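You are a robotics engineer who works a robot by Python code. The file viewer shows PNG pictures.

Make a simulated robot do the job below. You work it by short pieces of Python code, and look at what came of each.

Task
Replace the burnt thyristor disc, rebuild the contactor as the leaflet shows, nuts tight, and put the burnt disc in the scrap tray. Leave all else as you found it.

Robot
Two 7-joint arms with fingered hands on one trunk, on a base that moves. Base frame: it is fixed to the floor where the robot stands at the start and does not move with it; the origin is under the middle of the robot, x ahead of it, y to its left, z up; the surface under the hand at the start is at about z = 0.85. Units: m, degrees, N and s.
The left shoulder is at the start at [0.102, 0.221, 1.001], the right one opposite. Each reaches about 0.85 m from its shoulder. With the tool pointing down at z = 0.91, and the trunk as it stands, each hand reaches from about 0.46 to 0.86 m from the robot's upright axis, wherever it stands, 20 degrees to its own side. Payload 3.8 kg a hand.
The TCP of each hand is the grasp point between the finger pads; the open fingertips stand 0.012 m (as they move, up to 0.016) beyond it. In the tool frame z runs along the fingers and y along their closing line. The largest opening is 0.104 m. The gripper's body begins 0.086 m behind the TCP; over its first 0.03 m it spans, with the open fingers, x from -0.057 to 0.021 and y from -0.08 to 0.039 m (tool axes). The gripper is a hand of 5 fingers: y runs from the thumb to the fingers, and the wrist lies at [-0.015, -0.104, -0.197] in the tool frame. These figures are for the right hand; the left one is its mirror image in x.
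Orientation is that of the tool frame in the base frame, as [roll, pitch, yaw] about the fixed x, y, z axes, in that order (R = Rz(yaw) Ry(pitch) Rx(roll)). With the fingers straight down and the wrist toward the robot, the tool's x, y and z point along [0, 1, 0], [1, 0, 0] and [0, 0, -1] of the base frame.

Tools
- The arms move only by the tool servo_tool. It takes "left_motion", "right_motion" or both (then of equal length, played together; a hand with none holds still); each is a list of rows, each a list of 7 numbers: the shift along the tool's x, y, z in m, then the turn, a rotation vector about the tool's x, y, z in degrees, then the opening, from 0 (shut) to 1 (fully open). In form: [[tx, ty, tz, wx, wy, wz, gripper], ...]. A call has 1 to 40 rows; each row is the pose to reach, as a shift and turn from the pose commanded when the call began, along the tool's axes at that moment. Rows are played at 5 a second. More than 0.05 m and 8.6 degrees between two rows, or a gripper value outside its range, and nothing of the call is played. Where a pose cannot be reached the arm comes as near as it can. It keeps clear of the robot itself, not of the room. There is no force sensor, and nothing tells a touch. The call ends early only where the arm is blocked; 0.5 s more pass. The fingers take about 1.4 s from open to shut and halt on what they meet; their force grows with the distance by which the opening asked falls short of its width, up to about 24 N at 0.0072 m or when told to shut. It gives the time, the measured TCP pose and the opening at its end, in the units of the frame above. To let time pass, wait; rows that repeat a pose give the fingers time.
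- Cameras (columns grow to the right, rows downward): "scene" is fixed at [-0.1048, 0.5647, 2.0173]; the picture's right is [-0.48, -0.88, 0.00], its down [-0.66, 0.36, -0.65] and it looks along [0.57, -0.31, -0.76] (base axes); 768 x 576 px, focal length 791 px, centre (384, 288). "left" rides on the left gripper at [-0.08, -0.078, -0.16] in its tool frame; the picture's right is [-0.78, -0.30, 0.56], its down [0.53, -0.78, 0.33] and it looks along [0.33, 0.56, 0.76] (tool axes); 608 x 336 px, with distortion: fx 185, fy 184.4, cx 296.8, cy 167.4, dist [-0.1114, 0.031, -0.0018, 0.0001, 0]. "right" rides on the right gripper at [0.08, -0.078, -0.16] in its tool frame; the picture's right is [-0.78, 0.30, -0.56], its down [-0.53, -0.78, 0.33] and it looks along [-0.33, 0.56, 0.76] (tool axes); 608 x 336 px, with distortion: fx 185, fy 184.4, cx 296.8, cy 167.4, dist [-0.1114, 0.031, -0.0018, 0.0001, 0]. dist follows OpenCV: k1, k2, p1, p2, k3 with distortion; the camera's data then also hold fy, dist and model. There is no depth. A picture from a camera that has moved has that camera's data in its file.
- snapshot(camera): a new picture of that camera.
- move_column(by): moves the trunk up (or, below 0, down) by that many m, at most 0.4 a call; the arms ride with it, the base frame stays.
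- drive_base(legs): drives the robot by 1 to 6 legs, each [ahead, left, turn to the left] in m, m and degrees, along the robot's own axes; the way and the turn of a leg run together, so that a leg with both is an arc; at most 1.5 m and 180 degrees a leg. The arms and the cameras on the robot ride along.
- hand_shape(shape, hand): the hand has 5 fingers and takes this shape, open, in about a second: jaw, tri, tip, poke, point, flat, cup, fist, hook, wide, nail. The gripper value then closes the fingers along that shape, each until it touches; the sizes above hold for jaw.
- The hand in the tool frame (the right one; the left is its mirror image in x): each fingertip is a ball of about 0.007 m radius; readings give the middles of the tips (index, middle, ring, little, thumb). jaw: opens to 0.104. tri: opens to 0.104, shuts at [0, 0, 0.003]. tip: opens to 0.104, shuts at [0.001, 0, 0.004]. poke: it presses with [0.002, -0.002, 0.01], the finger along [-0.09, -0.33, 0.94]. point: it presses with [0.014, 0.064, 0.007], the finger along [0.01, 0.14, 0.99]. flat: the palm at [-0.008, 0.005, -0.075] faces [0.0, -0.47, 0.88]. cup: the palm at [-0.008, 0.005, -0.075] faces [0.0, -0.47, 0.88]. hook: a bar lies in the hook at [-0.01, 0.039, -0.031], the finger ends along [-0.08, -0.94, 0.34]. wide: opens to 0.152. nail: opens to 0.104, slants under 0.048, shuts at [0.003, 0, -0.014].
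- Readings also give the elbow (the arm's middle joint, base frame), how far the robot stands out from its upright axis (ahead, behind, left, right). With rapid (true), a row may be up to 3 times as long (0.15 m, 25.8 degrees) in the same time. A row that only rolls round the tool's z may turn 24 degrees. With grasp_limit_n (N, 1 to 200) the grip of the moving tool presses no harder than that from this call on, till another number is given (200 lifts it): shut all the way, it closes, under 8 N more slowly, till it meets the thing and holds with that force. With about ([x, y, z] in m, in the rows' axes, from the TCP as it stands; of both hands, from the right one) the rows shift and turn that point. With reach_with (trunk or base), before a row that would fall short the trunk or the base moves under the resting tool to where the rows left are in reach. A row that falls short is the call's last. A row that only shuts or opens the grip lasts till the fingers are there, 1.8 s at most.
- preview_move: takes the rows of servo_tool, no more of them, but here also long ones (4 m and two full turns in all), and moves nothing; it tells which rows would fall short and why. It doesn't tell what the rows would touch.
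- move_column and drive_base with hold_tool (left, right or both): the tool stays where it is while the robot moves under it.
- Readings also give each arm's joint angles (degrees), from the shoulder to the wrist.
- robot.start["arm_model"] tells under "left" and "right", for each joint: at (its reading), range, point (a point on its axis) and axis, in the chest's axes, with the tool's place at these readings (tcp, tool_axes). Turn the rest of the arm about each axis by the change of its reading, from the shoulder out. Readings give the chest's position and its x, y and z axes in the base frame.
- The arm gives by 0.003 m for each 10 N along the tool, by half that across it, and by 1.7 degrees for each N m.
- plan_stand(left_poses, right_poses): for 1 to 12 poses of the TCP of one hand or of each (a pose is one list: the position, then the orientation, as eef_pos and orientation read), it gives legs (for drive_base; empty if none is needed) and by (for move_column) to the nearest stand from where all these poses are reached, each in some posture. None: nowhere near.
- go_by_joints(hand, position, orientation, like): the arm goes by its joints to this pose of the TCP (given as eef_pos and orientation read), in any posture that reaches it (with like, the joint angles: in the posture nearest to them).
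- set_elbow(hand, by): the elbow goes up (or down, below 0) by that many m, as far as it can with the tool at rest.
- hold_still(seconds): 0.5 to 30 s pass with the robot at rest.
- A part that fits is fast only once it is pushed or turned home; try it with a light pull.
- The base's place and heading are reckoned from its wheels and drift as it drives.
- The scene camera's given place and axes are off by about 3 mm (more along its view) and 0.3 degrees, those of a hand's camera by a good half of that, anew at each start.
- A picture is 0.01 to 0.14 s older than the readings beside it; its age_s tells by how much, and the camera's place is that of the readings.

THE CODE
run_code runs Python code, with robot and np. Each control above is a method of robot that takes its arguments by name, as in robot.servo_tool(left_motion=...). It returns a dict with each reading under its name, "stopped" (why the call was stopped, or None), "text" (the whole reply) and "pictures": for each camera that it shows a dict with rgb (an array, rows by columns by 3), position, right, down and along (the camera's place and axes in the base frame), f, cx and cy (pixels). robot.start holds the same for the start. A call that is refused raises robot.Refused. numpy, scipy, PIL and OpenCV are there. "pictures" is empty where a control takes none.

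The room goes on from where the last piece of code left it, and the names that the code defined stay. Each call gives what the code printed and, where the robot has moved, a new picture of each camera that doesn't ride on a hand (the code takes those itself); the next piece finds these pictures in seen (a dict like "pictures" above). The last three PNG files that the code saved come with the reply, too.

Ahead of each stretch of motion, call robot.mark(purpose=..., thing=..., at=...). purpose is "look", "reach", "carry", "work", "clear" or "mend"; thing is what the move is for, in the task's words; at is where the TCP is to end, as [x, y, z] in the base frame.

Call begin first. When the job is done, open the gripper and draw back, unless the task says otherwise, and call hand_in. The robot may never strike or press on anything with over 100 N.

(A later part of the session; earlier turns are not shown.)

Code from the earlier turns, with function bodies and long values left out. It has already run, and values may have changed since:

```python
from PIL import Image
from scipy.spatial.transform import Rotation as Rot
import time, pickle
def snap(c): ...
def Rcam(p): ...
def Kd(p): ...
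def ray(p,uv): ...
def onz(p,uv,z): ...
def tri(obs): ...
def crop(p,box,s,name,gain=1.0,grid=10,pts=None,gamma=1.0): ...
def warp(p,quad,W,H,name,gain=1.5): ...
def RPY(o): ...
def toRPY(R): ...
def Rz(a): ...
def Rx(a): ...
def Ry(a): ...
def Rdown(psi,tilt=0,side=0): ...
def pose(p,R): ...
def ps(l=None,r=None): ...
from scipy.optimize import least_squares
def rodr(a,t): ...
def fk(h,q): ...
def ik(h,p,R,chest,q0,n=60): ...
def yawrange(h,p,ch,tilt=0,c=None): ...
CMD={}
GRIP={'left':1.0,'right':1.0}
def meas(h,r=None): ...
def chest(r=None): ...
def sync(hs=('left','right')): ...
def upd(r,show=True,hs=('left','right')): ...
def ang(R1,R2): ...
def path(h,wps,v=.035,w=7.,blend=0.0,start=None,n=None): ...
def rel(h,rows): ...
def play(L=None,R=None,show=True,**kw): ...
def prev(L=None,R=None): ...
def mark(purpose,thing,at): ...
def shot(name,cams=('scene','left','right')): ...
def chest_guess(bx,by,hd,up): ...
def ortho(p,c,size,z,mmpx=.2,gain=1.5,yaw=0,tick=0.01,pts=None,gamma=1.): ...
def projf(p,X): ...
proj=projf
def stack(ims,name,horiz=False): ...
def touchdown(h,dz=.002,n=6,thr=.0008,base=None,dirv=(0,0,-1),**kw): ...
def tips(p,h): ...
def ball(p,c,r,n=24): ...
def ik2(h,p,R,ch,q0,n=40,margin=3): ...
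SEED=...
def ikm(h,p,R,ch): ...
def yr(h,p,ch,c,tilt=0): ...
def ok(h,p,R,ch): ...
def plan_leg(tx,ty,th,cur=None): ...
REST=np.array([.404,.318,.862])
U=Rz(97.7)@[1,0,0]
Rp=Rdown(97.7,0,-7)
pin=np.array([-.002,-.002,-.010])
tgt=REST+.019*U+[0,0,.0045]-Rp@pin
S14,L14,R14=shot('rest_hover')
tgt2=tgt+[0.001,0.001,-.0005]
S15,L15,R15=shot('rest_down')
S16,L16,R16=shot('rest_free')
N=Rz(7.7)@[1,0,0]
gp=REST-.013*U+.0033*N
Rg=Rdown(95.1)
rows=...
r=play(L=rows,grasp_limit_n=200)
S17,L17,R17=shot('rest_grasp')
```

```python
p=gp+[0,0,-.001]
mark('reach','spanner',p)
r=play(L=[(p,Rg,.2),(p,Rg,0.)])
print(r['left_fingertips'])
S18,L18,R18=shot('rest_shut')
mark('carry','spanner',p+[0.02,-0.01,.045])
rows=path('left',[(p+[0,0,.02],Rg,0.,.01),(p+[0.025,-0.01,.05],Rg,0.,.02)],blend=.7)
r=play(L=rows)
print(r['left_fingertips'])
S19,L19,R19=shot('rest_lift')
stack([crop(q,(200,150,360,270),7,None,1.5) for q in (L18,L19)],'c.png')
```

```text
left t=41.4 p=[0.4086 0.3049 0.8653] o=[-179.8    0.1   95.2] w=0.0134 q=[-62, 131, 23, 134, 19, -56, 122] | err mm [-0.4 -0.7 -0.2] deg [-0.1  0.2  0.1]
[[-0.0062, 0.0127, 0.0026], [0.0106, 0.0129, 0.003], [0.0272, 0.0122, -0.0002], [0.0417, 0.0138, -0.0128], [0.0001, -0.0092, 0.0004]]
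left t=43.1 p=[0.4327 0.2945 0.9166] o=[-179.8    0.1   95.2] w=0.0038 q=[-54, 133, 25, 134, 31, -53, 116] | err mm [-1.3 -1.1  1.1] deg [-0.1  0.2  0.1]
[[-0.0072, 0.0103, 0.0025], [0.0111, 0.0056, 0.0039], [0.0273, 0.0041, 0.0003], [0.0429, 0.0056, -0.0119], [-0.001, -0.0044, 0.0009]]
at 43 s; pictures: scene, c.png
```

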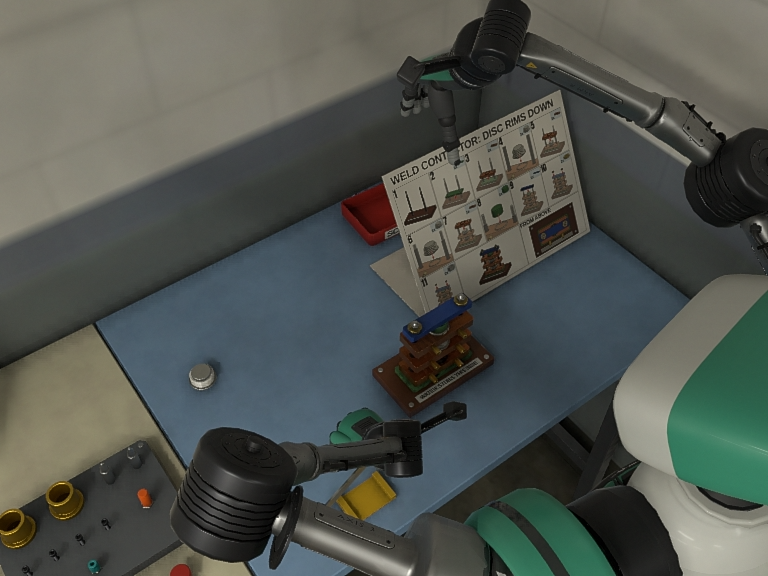

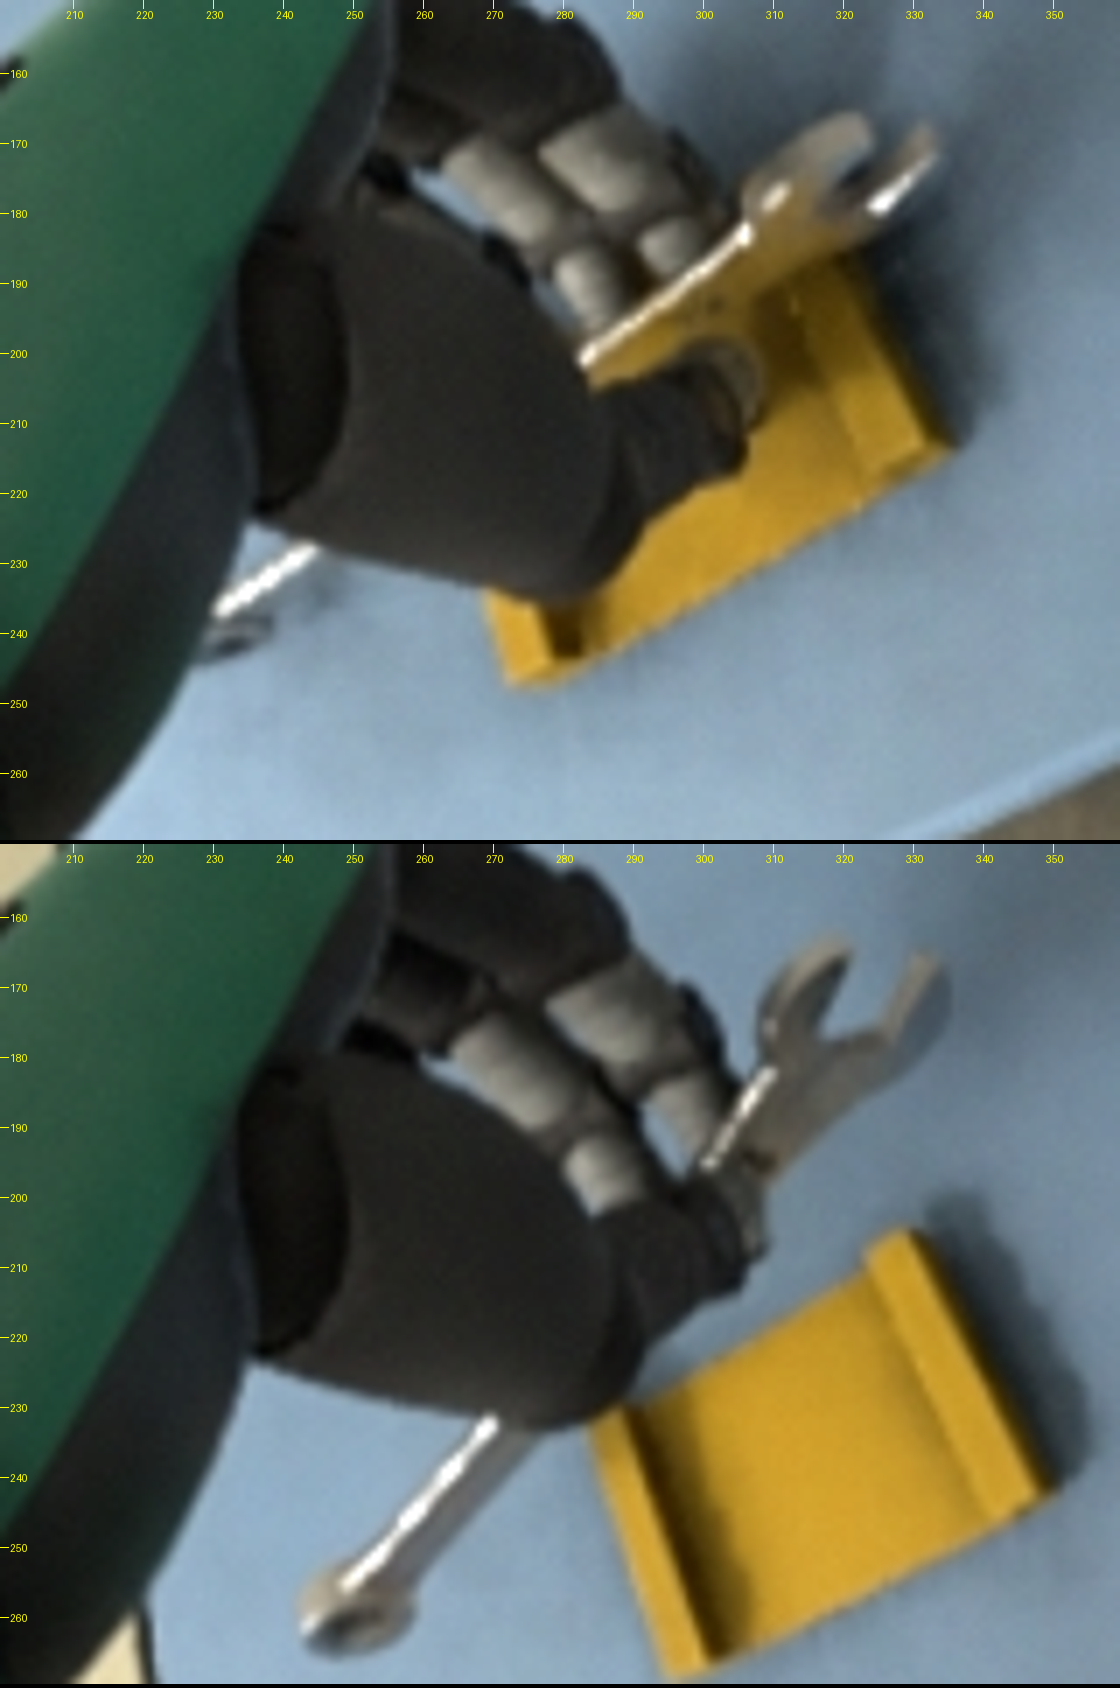

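```python
stack([crop(L19,(295,155,345,205),12,None,2.0),crop(L19,(232,225,282,275),12,None,1.8)],'a.png',True)
stack([crop(S19,(310,450,400,520),7,None,1.8),crop(R19,(60,240,150,310),7,None,2.2)],'b.png',True)
Image.fromarray(R19['rgb']).resize((1216,672),Image.BICUBIC).save('c.png')
```

```text
at 43 s; pictures: a.png, b.png, c.png
```

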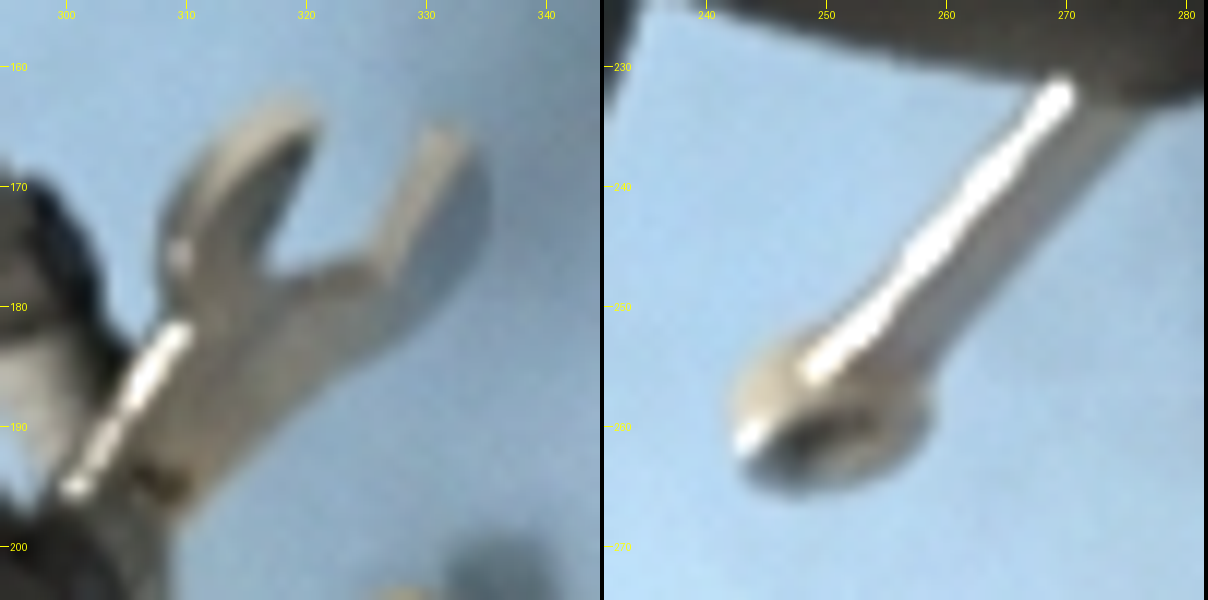

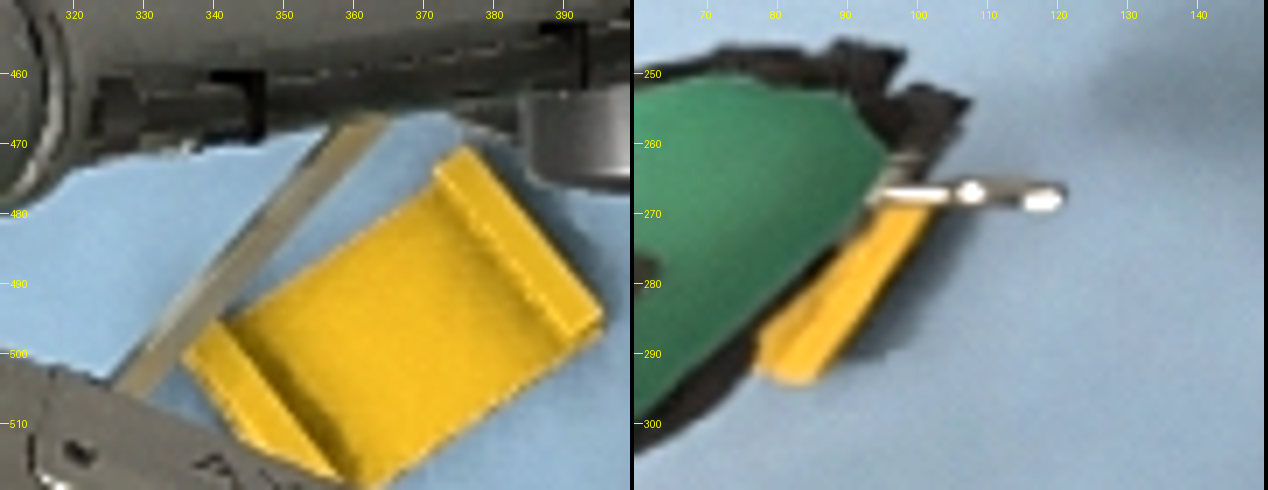

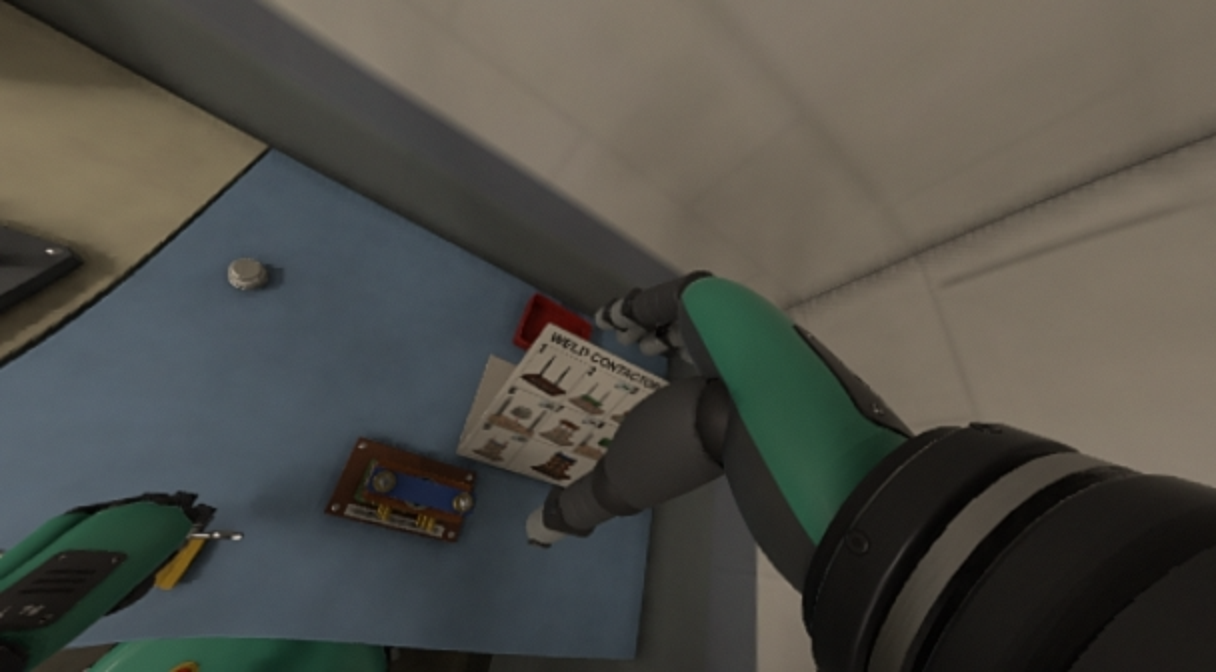

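```python
# spanner frame: origin ring centre, x toward the open end (s), y = t (far side), z = face normal (up when '13' shows)
def sp_pts(x,pts): return x[:3]+np.atleast_2d(pts)@Rot.from_rotvec(x[3:]).as_matrix().T
def linedist(p,A,B,uv):
    a,b=proj(p,[A,B]); d=(b-a)/np.linalg.norm(b-a); return np.cross(d,np.array(uv)-a)
def res(x):
    far,near,ring,s1,s2=sp_pts(x,[[.157,.012,0],[.1615,-.0032,0],[0,0,0],[.01,0,0],[.09,0,0]])
    o=[*(proj(L19,far)[0]-(319.3,164)),*(proj(L19,near)[0]-(332,165.7)),*(proj(L19,ring)[0]-(250,258.5))]
    o+=[.5*(proj(R19,far)[0][1]-267.6),.5*(proj(R19,near)[0][1]-267.2),.3*(proj(R19,near)[0][0]-119)]
    o+=[.4*linedist(S19,s1,s2,(361,467.5)),.4*linedist(S19,s1,s2,(329,505))]
    P,R=meas('left',L19['state']); q=R.T@(sp_pts(x,[[.116,0,0]])[0]-P); o+=[300*(q[1]-.003)]
    return o
P,R=meas('left')
x0=np.r_[P+R@[.11,-.02,0],Rot.from_matrix(Rz(-70)@Rx(80)).as_rotvec()]
f=least_squares(res,x0); Rs=Rot.from_rotvec(f.x[3:]).as_matrix()
print(np.round(f.fun,1)); print('world ring',f.x[:3]); print(Rs); print('tool ring',R.T@(f.x[:3]-P)); print(R.T@Rs); print('grip pt',R.T@(sp_pts(f.x,[[.116,0,0]])[0]-P))
```

```text
[-0.3  0.3  0.3 -0.3  0.1  0.3 -0.2  0.2  0.5  0.3  0.9 -0.1]
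world ring [0.3998 0.3973 0.8951]
[[ 0.311   0.0832 -0.9467]
 [-0.9308  0.228  -0.2857]
 [ 0.1921  0.9701  0.1484]]
tool ring [ 0.1053 -0.0234  0.0214]
[[-0.9555  0.2178 -0.199 ]
 [ 0.2247  0.1002 -0.9693]
 [-0.1912 -0.9708 -0.1447]]
grip pt [-0.0055  0.0027 -0.0008]
at 43 s; pictures: none, as the robot has not moved
```

```python
P,R=meas('left'); Rin=R.T@Rs; pin_=R.T@(f.x[:3]-P)
Z=np.array([0,0,1.]); e=np.radians(62); t_=np.cos(e)*N+np.sin(e)*Z; Rd=np.stack([-U,t_,np.cross(-U,t_)],1)
ringd=REST+.103*U-.003*N; ringd[2]=.8700
Rh=Rd@Rin.T; ph=ringd-Rh@pin_
print(ph,toRPY(Rh)); print(np.array(r['left_fingertips'])@Rh.T+ph)
rows=path('left',[(ph+[0,0,.016],Rh,0.,.015),(ph,Rh,0.,.005)],w=6,blend=.6)
print(prev(L=rows)[:300])
```

```text
[0.4008 0.3105 0.8708] [-158.3824   -5.6758   81.478 ]
[[0.4084 0.3027 0.864 ]
 [0.4063 0.3214 0.8663]
 [0.4085 0.337  0.8718]
 [0.4165 0.3504 0.884 ]
 [0.3963 0.3101 0.8715]]
every row is in reach
left fingertips at the last pose, as now bent (base frame): [[0.407, 0.302, 0.864], [0.405, 0.321, 0.866], [0.408, 0.336, 0.872], [0.416, 0.35, 0.884], [0.395, 0.309, 0.872]]
at 43 s; pictures: scene
```

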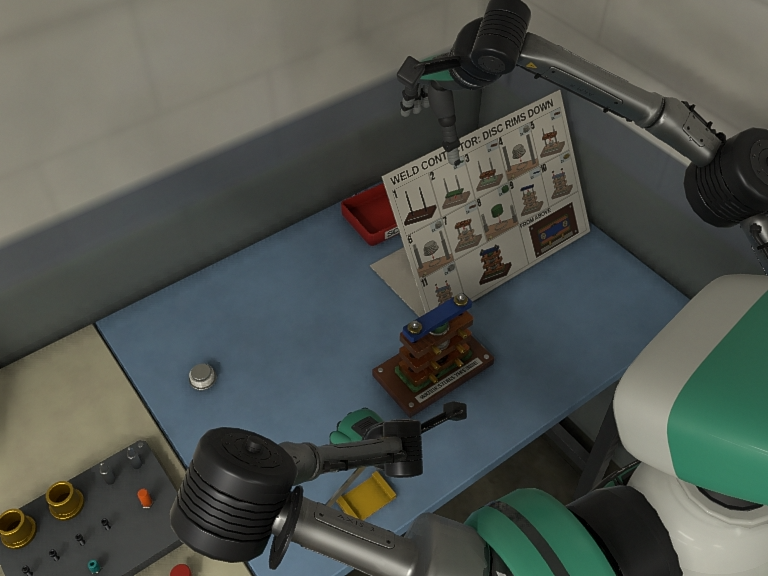

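```python
mark('mend','spanner',ph)
r=play(L=rows)
S20,L20,R20=shot('rest_edge')
crop(L20,(200,140,380,290),7,'c.png',1.5)
```

```text
left t=45.2 p=[0.4012 0.3085 0.8752] o=[-158.7   -5.5   81.4] w=0.0035 q=[-58, 137, 27, 123, 62, -44, 78] | err mm [ 0.4 -2.   4.4] deg [-0.2 -0.3 -0.1]
at 45 s; pictures: scene, c.png
```

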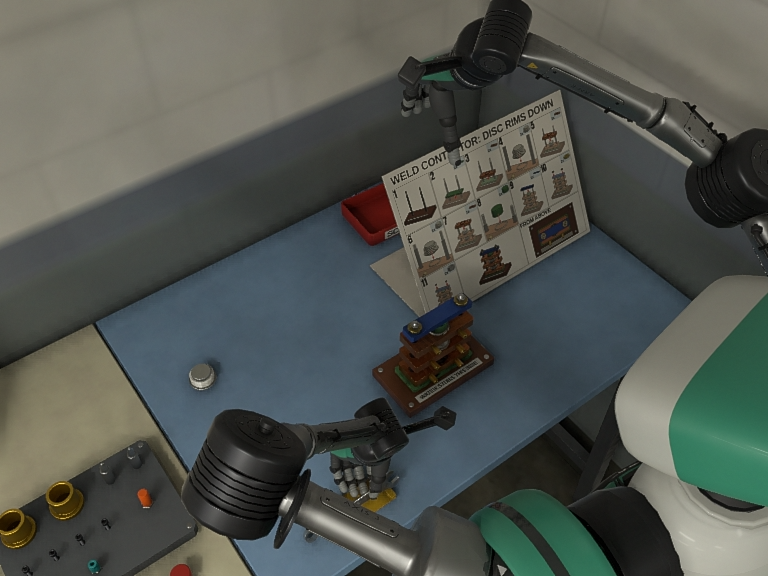

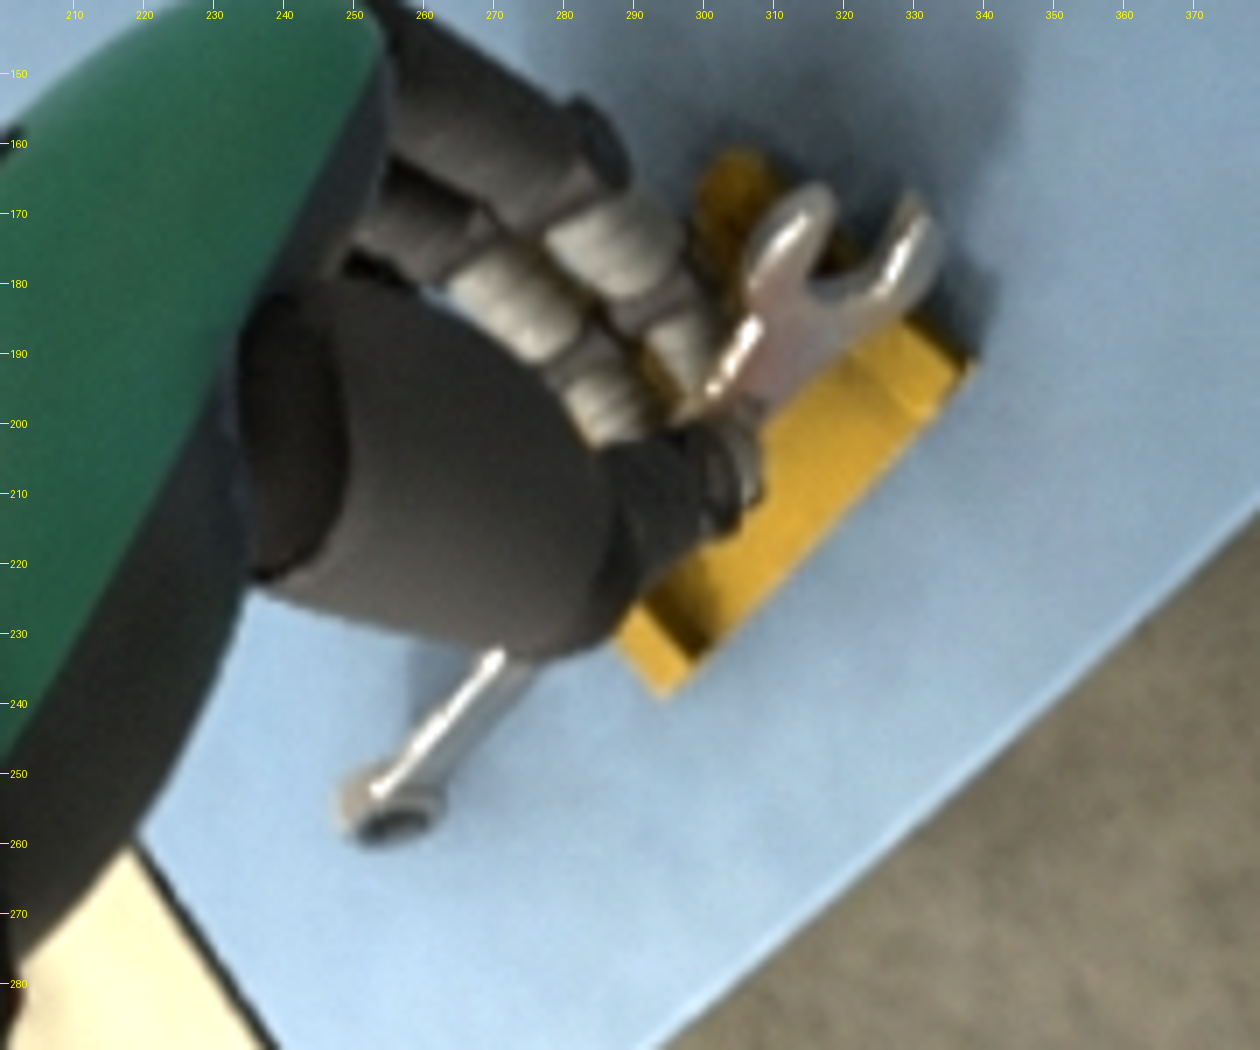

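```python
mark('mend','spanner',REST-.010*U+[0,0,.03])
p1=ph+[0,0,.003]
rows=[(p1,Rh,0.),(p1+.001*N,Rh,.1),(p1+.004*N+[0,0,.001],Rh,.17),(p1+.007*N+[0,0,.003],Rh,.22),(p1+.009*N+[0,0,.007],Rh,.26),(p1+.009*N+[0,0,.013],Rh,.28)]
Rg=Rdown(97,5)
rows+=path('left',[(REST-.010*U+.003*N+[0,0,.03],Rg,.28,.012)],start=rows[-1])
r=play(L=rows)
S21,L21,R21=shot('rest_free2')
crop(L21,(200,140,380,290),7,'c.png',1.5)
ortho(L21,REST+.02*U,(.08,.2),.865,.17,1.5,yaw=7.7).save('b.png')
```

```text
left t=48.7 p=[0.4074 0.307  0.8919] o=[175.1   0.1  96.8] w=0.0303 q=[-60, 129, 22, 138, 15, -62, 124] | err mm [-0.9 -1.5 -0.1] deg [-0.1  0.1 -0.2]
at 49 s; pictures: scene, c.png, b.png
```

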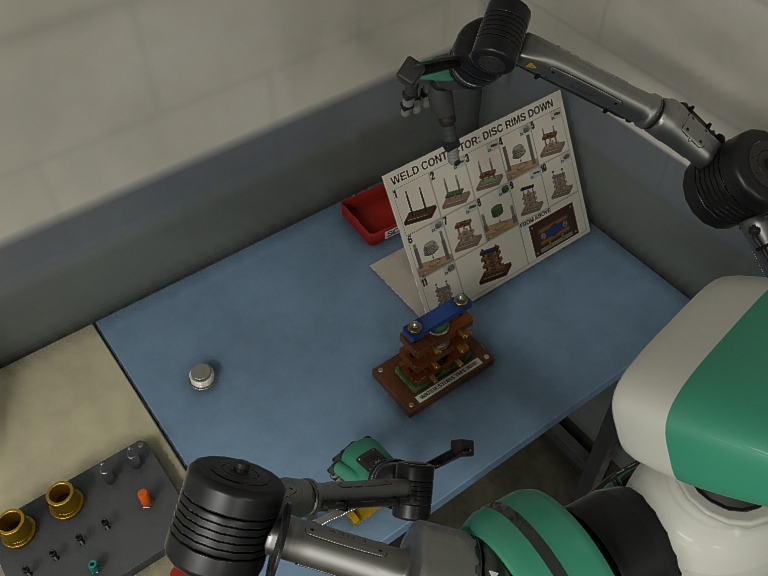

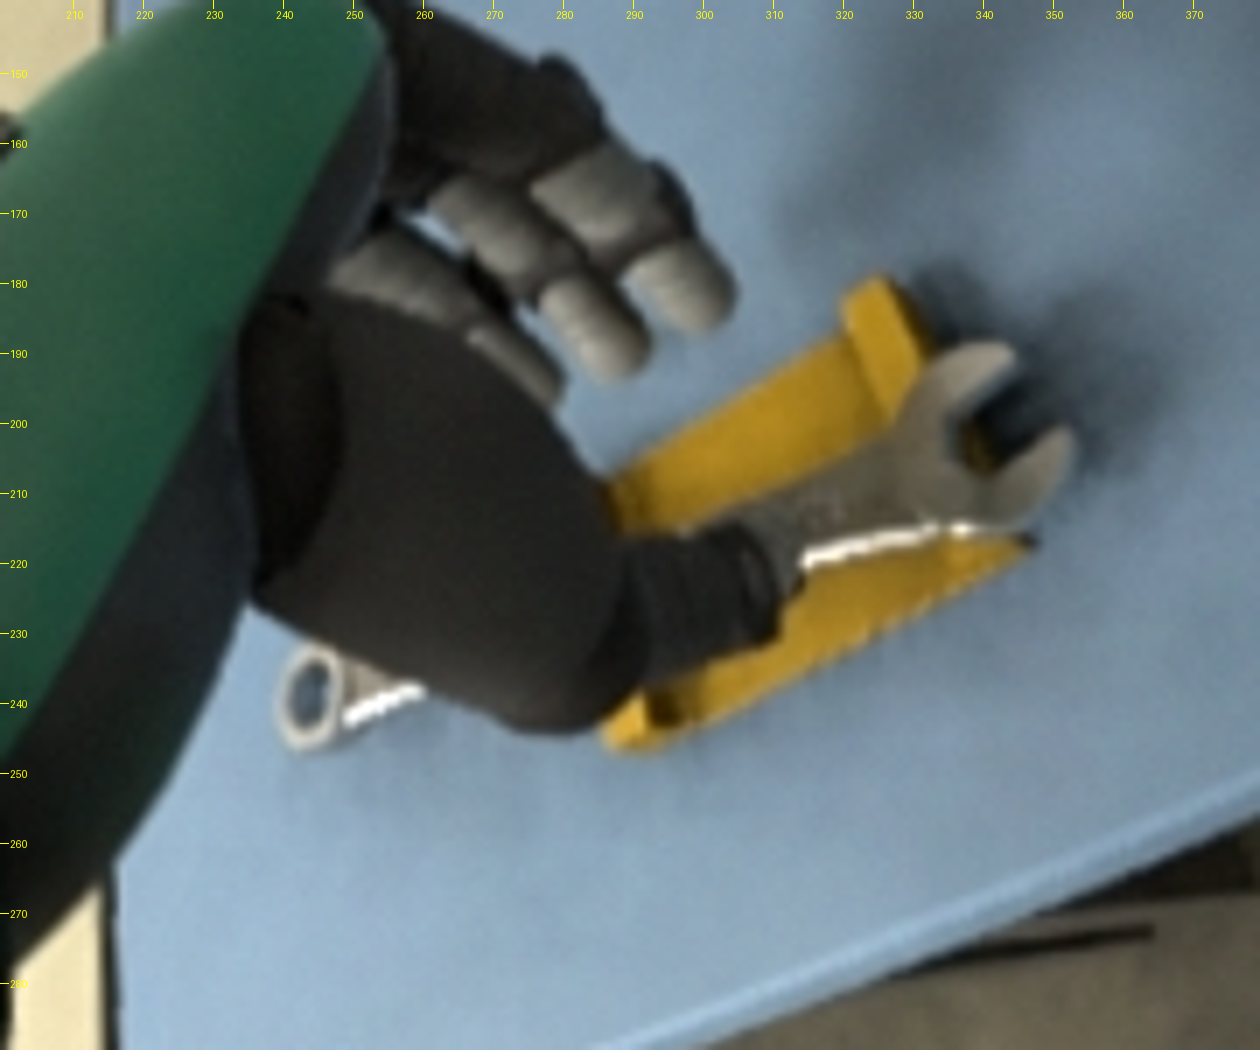

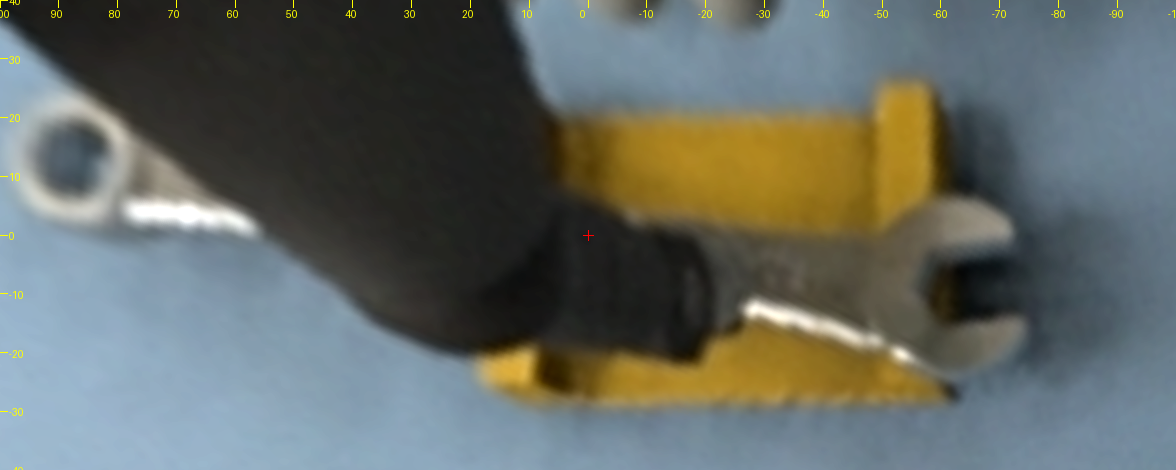

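```python
gp=REST-.010*U-.0058*N; gp[2]=.8662; Rg=Rdown(89.2,4)
mark('mend','spanner',gp)
rows=path('left',[(gp+[0,0,.013],Rg,.28,.008),(gp,Rg,.25,.005)],blend=.5)+[(gp,Rg,0.)]
r=play(L=rows,grasp_limit_n=6)
print(r['left_fingertips'])
S22,L22,R22=shot('rest_shut2')
crop(L22,(200,140,380,290),7,'c.png',1.5)
```

```text
left t=51.2 p=[0.3992 0.3069 0.8666] o=[176.    0.   89.1] w=0.0120 q=[-63, 128, 19, 136, 7, -56, 122] | err mm [-0.4 -0.4  0.4] deg [-0.  -0.  -0.1]
[[-0.006, 0.0108, 0.0047], [0.0105, 0.0094, 0.0041], [0.0287, 0.0065, 0.0008], [0.0417, 0.0066, -0.0117], [-0.0003, -0.0157, 0.0026]]
at 51 s; pictures: scene, c.png
```

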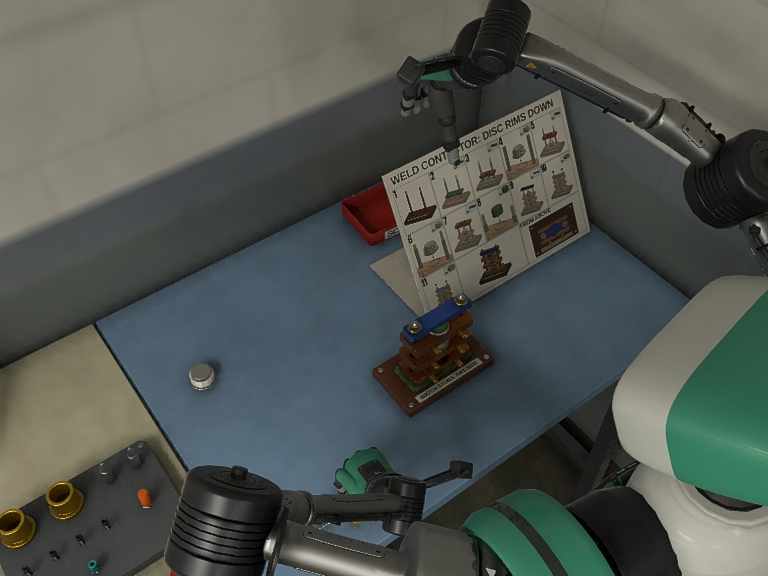

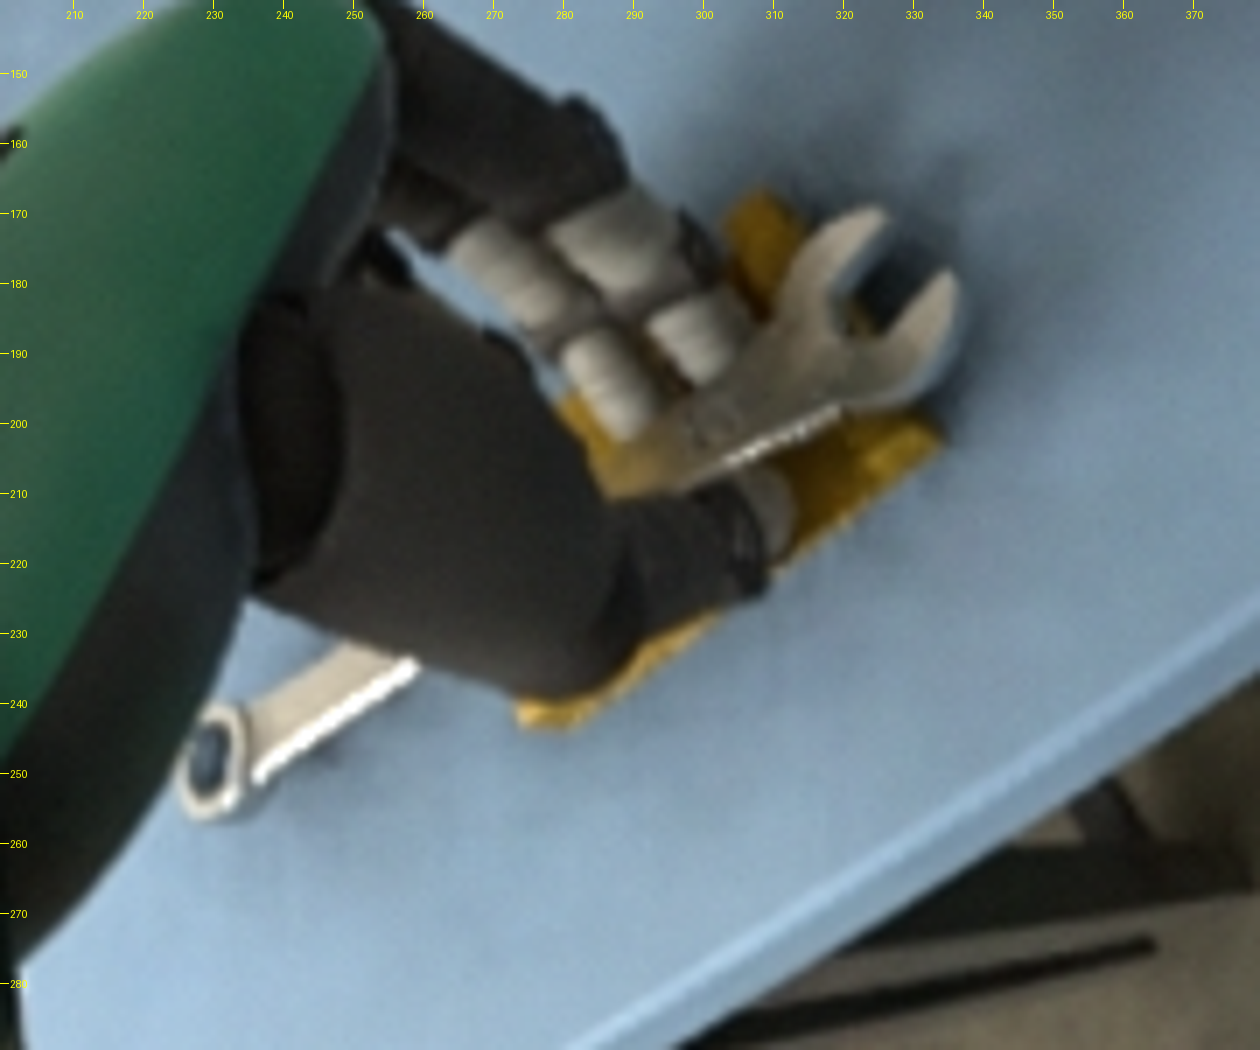

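```python
mark('carry','spanner',gp+[0.015,-0.005,.04])
rows=path('left',[(gp+[0,0,.015],Rg,0.,.008),(gp+[0.015,-0.005,.04],Rg,0.,.015)],blend=.7)
r=play(L=rows)
print(r['left_fingertips'])
S23,L23,R23=shot('rest_lift2')
crop(L23,(200,140,380,290),7,'c.png',1.5)
```

```text
left t=52.7 p=[0.4138 0.3011 0.906 ] o=[176.    0.   89.1] w=0.0077 q=[-52, 129, 18, 139, 16, -54, 118] | err mm [-0.8 -1.2 -0.2] deg [-0.  -0.  -0.1]
[[-0.0053, 0.0069, 0.0026], [0.0112, 0.0083, 0.0024], [0.0274, 0.0071, -0.0014], [0.0419, 0.0056, -0.0116], [-0.0003, -0.0091, 0.0012]]
at 53 s; pictures: scene, c.png
```

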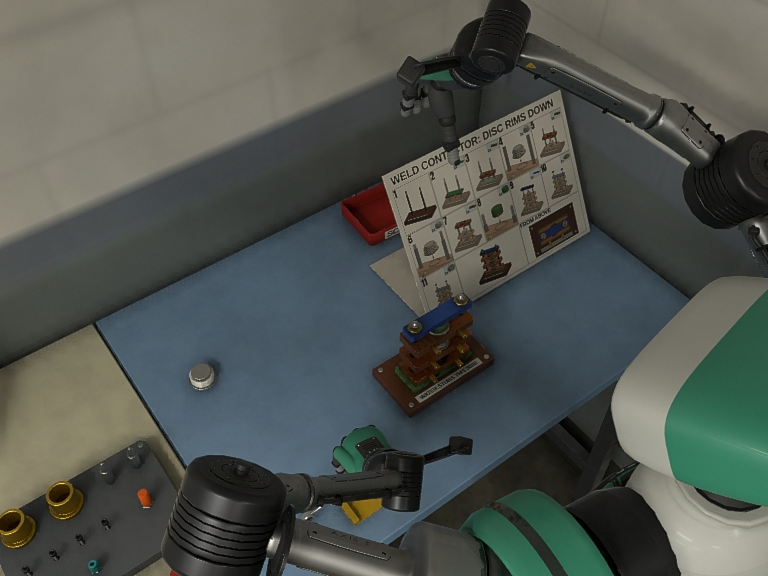

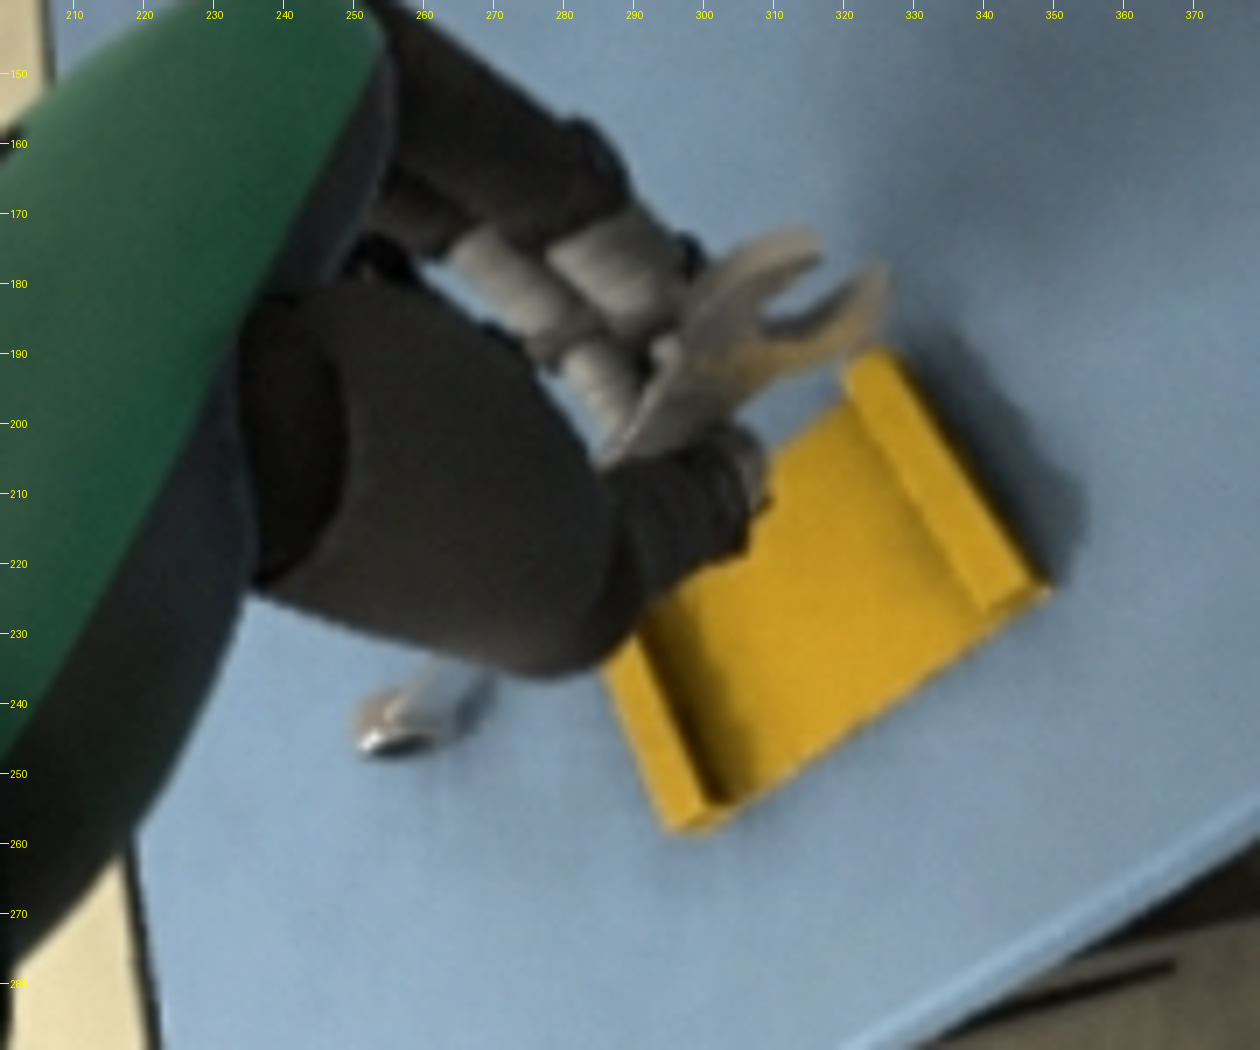

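```python
HS=[((-.006,.009,.003),.008),((.011,.007,.004),.008),((.028,.005,0),.008),((.043,.006,-.012),.008),((0,-.006,.001),.008),((0,-.025,-.03),.011),((0,-.04,-.07),.018),((.018,0,-.10),.04),((.018,-.045,-.13),.042),((.015,-.075,-.16),.042),((.015,-.104,-.197),.06),((-.08,-.078,-.16),.028)]
for x in (-.008,.011,.029,.046): HS+=[((x,.018,-.018),.009),((x,.03,-.04),.011),((x,.032,-.078),.012)]
HC=np.array([h[0] for h in HS]);HR=np.array([h[1] for h in HS])
C0=np.array([.563,.097,0])
def boxd(P,c,Rb,h):
    q=np.abs((P-c)@Rb)-h; return np.linalg.norm(np.maximum(q,0),axis=1)+np.minimum(q.max(1),0)
lb0=np.array([.647,.05,.85]);lt0=np.array([.804,.07,1.111]);ldir=np.array([.13,-.991,0]); lv=(lt0-lb0)/np.linalg.norm(lt0-lb0); lv-=ldir*(lv@ldir); lv/=np.linalg.norm(lv)
def envd(P,trunk=True):
    d=[P[:,2]-.85+np.maximum(0,.33-((P[:,:2]-[0,0])@N[:2]-.03))*3]
    d.append(boxd(P,C0-.008*N+[0,0,.9175],Rz(7.7),np.array([.036,.066,.0675])))
    d.append(boxd(P,C0+[0,0,1.0],Rz(7.7),np.array([.016,.064,.012])))
    for s in (-1,1): d.append(np.linalg.norm(P-(C0+s*.048*U+[0,0,1.018]),axis=1)-.012)
    d.append(boxd(P,(lb0+lt0)/2+.212*ldir,np.stack([ldir,lv,np.cross(ldir,lv)],1),np.array([.212,.153,.003])))
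    if trunk: d.append(np.linalg.norm(P[:,:2]-[.0,.10],axis=1)-.15)
    return np.min(d,0)
def handd(h,p,R):
    m=np.array([1 if h=='left' else -1,1,1]); return (envd((HC*m)@R.T+p)-HR).min()
def inhand(delta,n=(-.15,-.98,-.14),L=.117,g=(-.002,.002,0)):
    n=np.array(n)/np.linalg.norm(n); d=np.array([np.cos(np.radians(delta)),0,np.sin(np.radians(delta))]); d-=n*(d@n); d/=np.linalg.norm(d)
    return np.stack([-d,np.cross(n,-d),n],1),np.array(g)+L*d
def sp_hand(nut,theta,Rin,pin,up=True):
    Rw=Rz(theta) if up else Rz(theta)@Rx(180); Rh=Rw@Rin.T; return np.array(nut)-Rh@pin,Rh
SEED['left']+=[[20,40,-30,90,-90,-60,0],[20,40,0,90,0,60,0],[20,40,0,100,90,60,0],[0,30,0,100,-90,60,90],[0,30,0,100,90,60,-90],[0,30,0,100,0,-60,-120],[0,30,0,100,0,-60,120]]
ch=chest()
nutL=np.array([.557,.145,1.016]);nutR=np.array([.569,.05,1.016])
t0=time.time()
for up in (True,False):
  for delta in (12,35,60,85):
    Rin,pin_=inhand(delta)
    for nm,nut in (('L',nutL),('R',nutR)):
        s=''
        for th in range(-30,301,15):
            p,Rh=sp_hand(nut,th,Rin,pin_,up)
            sh=nut+np.outer(np.linspace(.03,.16,14),Rz(th)@[1,0,0])
            if handd('left',p,Rh)<.005 or (np.linalg.norm(sh[:,:2]-(nutR if nm=='L' else nutL)[:2],axis=1).min()<.022): s+=' '; continue
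            s+='#' if ikm('left',p,Rh,ch) is not None else '.'
        print('up' if up else 'dn',delta,nm,'|'+s+'|')
print(' '*9+''.join(str((th//15)%10) for th in range(-30,301,15)),time.time()-t0)
```

```text
up 12 L |..##############      .|
up 12 R | ..##     ####.......  |
up 35 L | ...############.      |
up 35 R |  ..##    #####......  |
up 60 L | ....######.#####.     |
up 60 R |   ..#    #####....... |
up 85 L |  ....######.#####.   .|
up 85 R |   ...#   ######.......|
dn 12 L |                       |
dn 12 R |                       |
dn 35 L |                ####   |
dn 35 R |                ###.   |
dn 60 L |              #####    |
dn 60 R |              ####.    |
dn 85 L |             #####     |
dn 85 R |             ####.     |
         89012345678901234567890 10.809862613677979
at 53 s; pictures: none, as the robot has not moved
```

```python
stack([crop(L23,(280,162,335,217),11,None,2.0),crop(L23,(235,215,290,270),11,None,1.8)],'a.png',True)
stack([crop(S23,(290,470,380,540),7,None,1.8),crop(R23,(40,240,130,310),7,None,2.2)],'b.png',True)
```

```text
at 53 s; pictures: a.png, b.png
```

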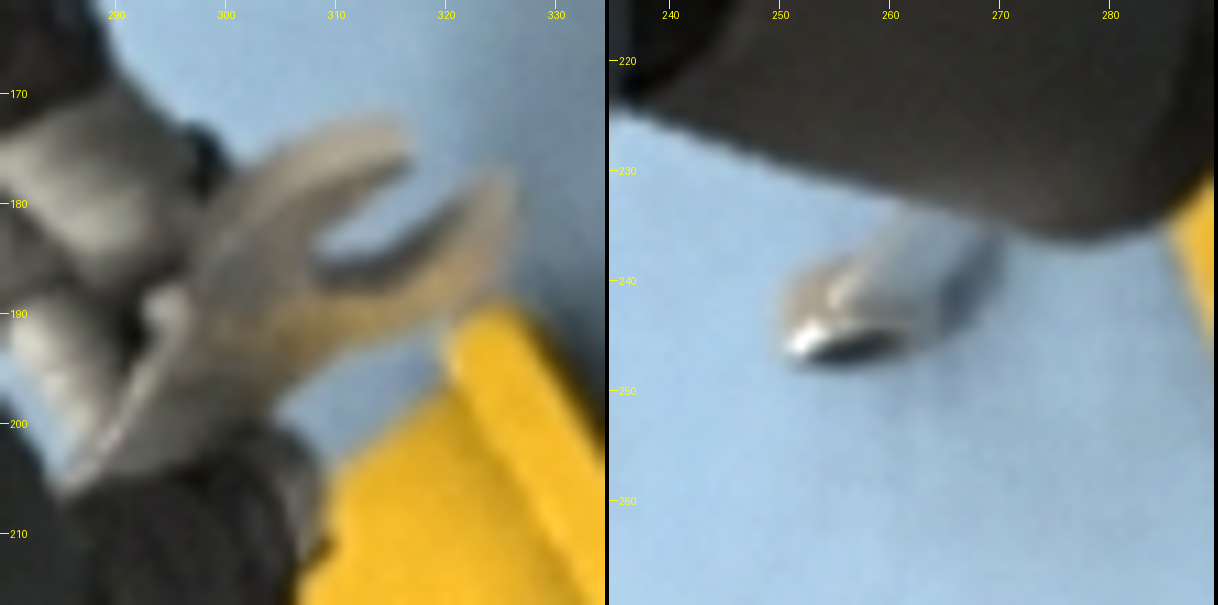

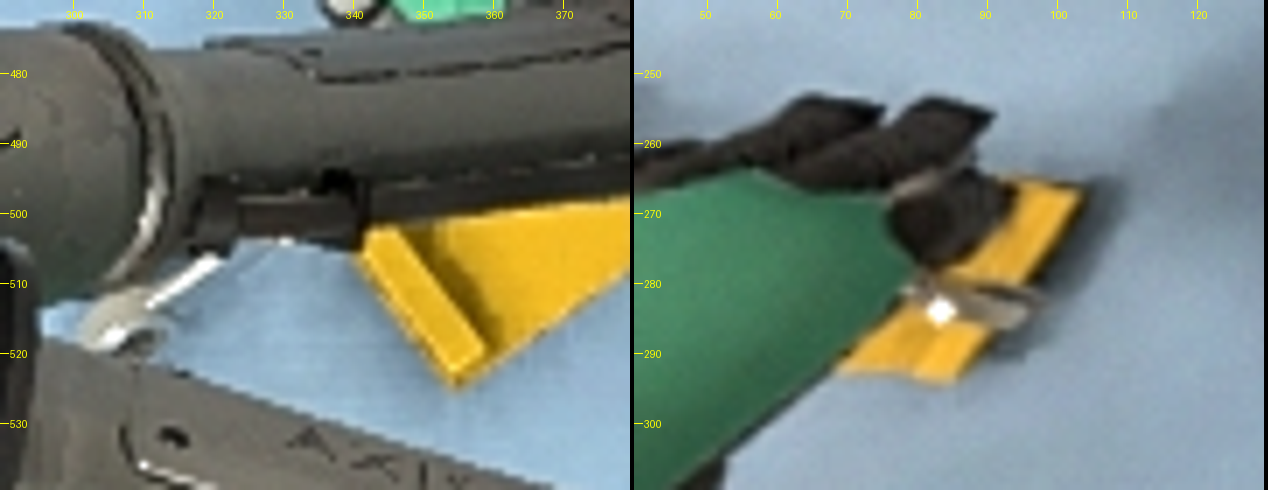

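```python
def res(x):
    far,near,ring=sp_pts(x,[[.157,.012,0],[.1615,-.0032,0],[0,0,0]])
    o=[*(proj(L23,far)[0]-(316,174.5)),*(proj(L23,near)[0]-(325,178)),*(proj(L23,ring)[0]-(256.3,242.8))]
    o+=[*(.4*(proj(S23,ring)[0]-(307,515.5))),.3*(proj(R23,far)[0][1]-284),.3*(proj(R23,near)[0][1]-281.5)]
    return o
P,R=meas('left')
f=least_squares(res,f.x); Rs=Rot.from_rotvec(f.x[3:]).as_matrix()
print(np.round(f.fun,1)); print('world ring',f.x[:3]); print(Rs); print('tool ring',R.T@(f.x[:3]-P)); print(R.T@Rs); print('axis pts',(sp_pts(f.x,[[.106,0,0],[.116,0,0],[.126,0,0],[.15,0,0]])-P)@R)
```

```text
[-2.7  1.1  3.2 -1.  -0.2  0.1 -0.6 -0.2 -1.7 -0.5]
world ring [0.4206 0.4147 0.8611]
[[-0.0046  0.1415 -0.9899]
 [-0.9449  0.3235  0.0506]
 [ 0.3274  0.9356  0.1322]]
tool ring [0.1137 0.0018 0.0452]
[[-0.9448  0.3257  0.035 ]
 [ 0.0331  0.2013 -0.979 ]
 [-0.3259 -0.9238 -0.201 ]]
axis pts [[ 0.0136  0.0054  0.0106]
 [ 0.0041  0.0057  0.0074]
 [-0.0053  0.006   0.0041]
 [-0.028   0.0068 -0.0037]]
at 53 s; pictures: none, as the robot has not moved
```

```python
def res(x):
    far,near,ring=sp_pts(x,[[.157,.012,0],[.1615,-.0032,0],[0,0,0]])
    o=[*(proj(L23,near)[0]-(316,174.5)),*(proj(L23,far)[0]-(325,178)),*(proj(L23,ring)[0]-(256.3,242.8))]
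    o+=[*(.4*(proj(S23,ring)[0]-(307,515.5))),.3*(proj(R23,near)[0][1]-284),.3*(proj(R23,far)[0][1]-281.5)]
    return o
x0=np.r_[.42,.41,.86,Rot.from_matrix(Rz(-90)@Ry(-25)@Rx(-80)).as_rotvec()]
f=least_squares(res,x0); Rs=Rot.from_rotvec(f.x[3:]).as_matrix()
print(np.round(f.fun,1)); print('world ring',f.x[:3]); print(Rs); print('tool ring',R.T@(f.x[:3]-P)); print(R.T@Rs); print('axis pts',(sp_pts(f.x,[[.106,0,0],[.116,0,0],[.126,0,0],[.15,0,0]])-P)@R)
```

```text
[-0.1  0.1  0.1 -0.   0.   0.1  0.2 -0.5 -0.3 -0.2]
world ring [0.4192 0.4118 0.8637]
[[-0.0192  0.1117  0.9936]
 [-0.9168 -0.3984  0.0271]
 [ 0.3989 -0.9104  0.11  ]]
tool ring [0.1108 0.0007 0.0424]
[[-0.917  -0.3966  0.0427]
 [ 0.0231  0.0541  0.9983]
 [-0.3983  0.9164 -0.0405]]
axis pts [[ 0.0136  0.0031  0.0002]
 [ 0.0044  0.0033 -0.0038]
 [-0.0047  0.0036 -0.0077]
 [-0.0268  0.0041 -0.0173]]
at 53 s; pictures: none, as the robot has not moved
```

```python
P,R=meas('left'); 
pg=np.array([.4105,.3025,.8735]); Rg=Rdown(89.1,0,8)
mark('mend','spanner',pg)
rows=path('left',[(pg,Rg,0.,.008)])+[(pg,Rg,.10)]
r=play(L=rows)
print(r['left_fingertips'])
S24,L24,R24=shot('reseat')
crop(L24,(200,140,380,290),7,'c.png',1.5)
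```

```text
left t=54.9 p=[0.4099 0.301  0.8747] o=[-180.    -8.    88.9] w=0.0106 q=[-61, 138, 24, 134, 24, -59, 115] | err mm [-0.6 -1.5  1.2] deg [ 0.   0.  -0.2]
[[-0.0061, 0.0123, 0.0043], [0.0104, 0.0123, 0.0038], [0.0261, 0.0123, -0.0004], [0.0434, 0.0153, -0.0122], [0.0004, -0.0127, 0.0031]]
at 55 s; pictures: scene, c.png
```

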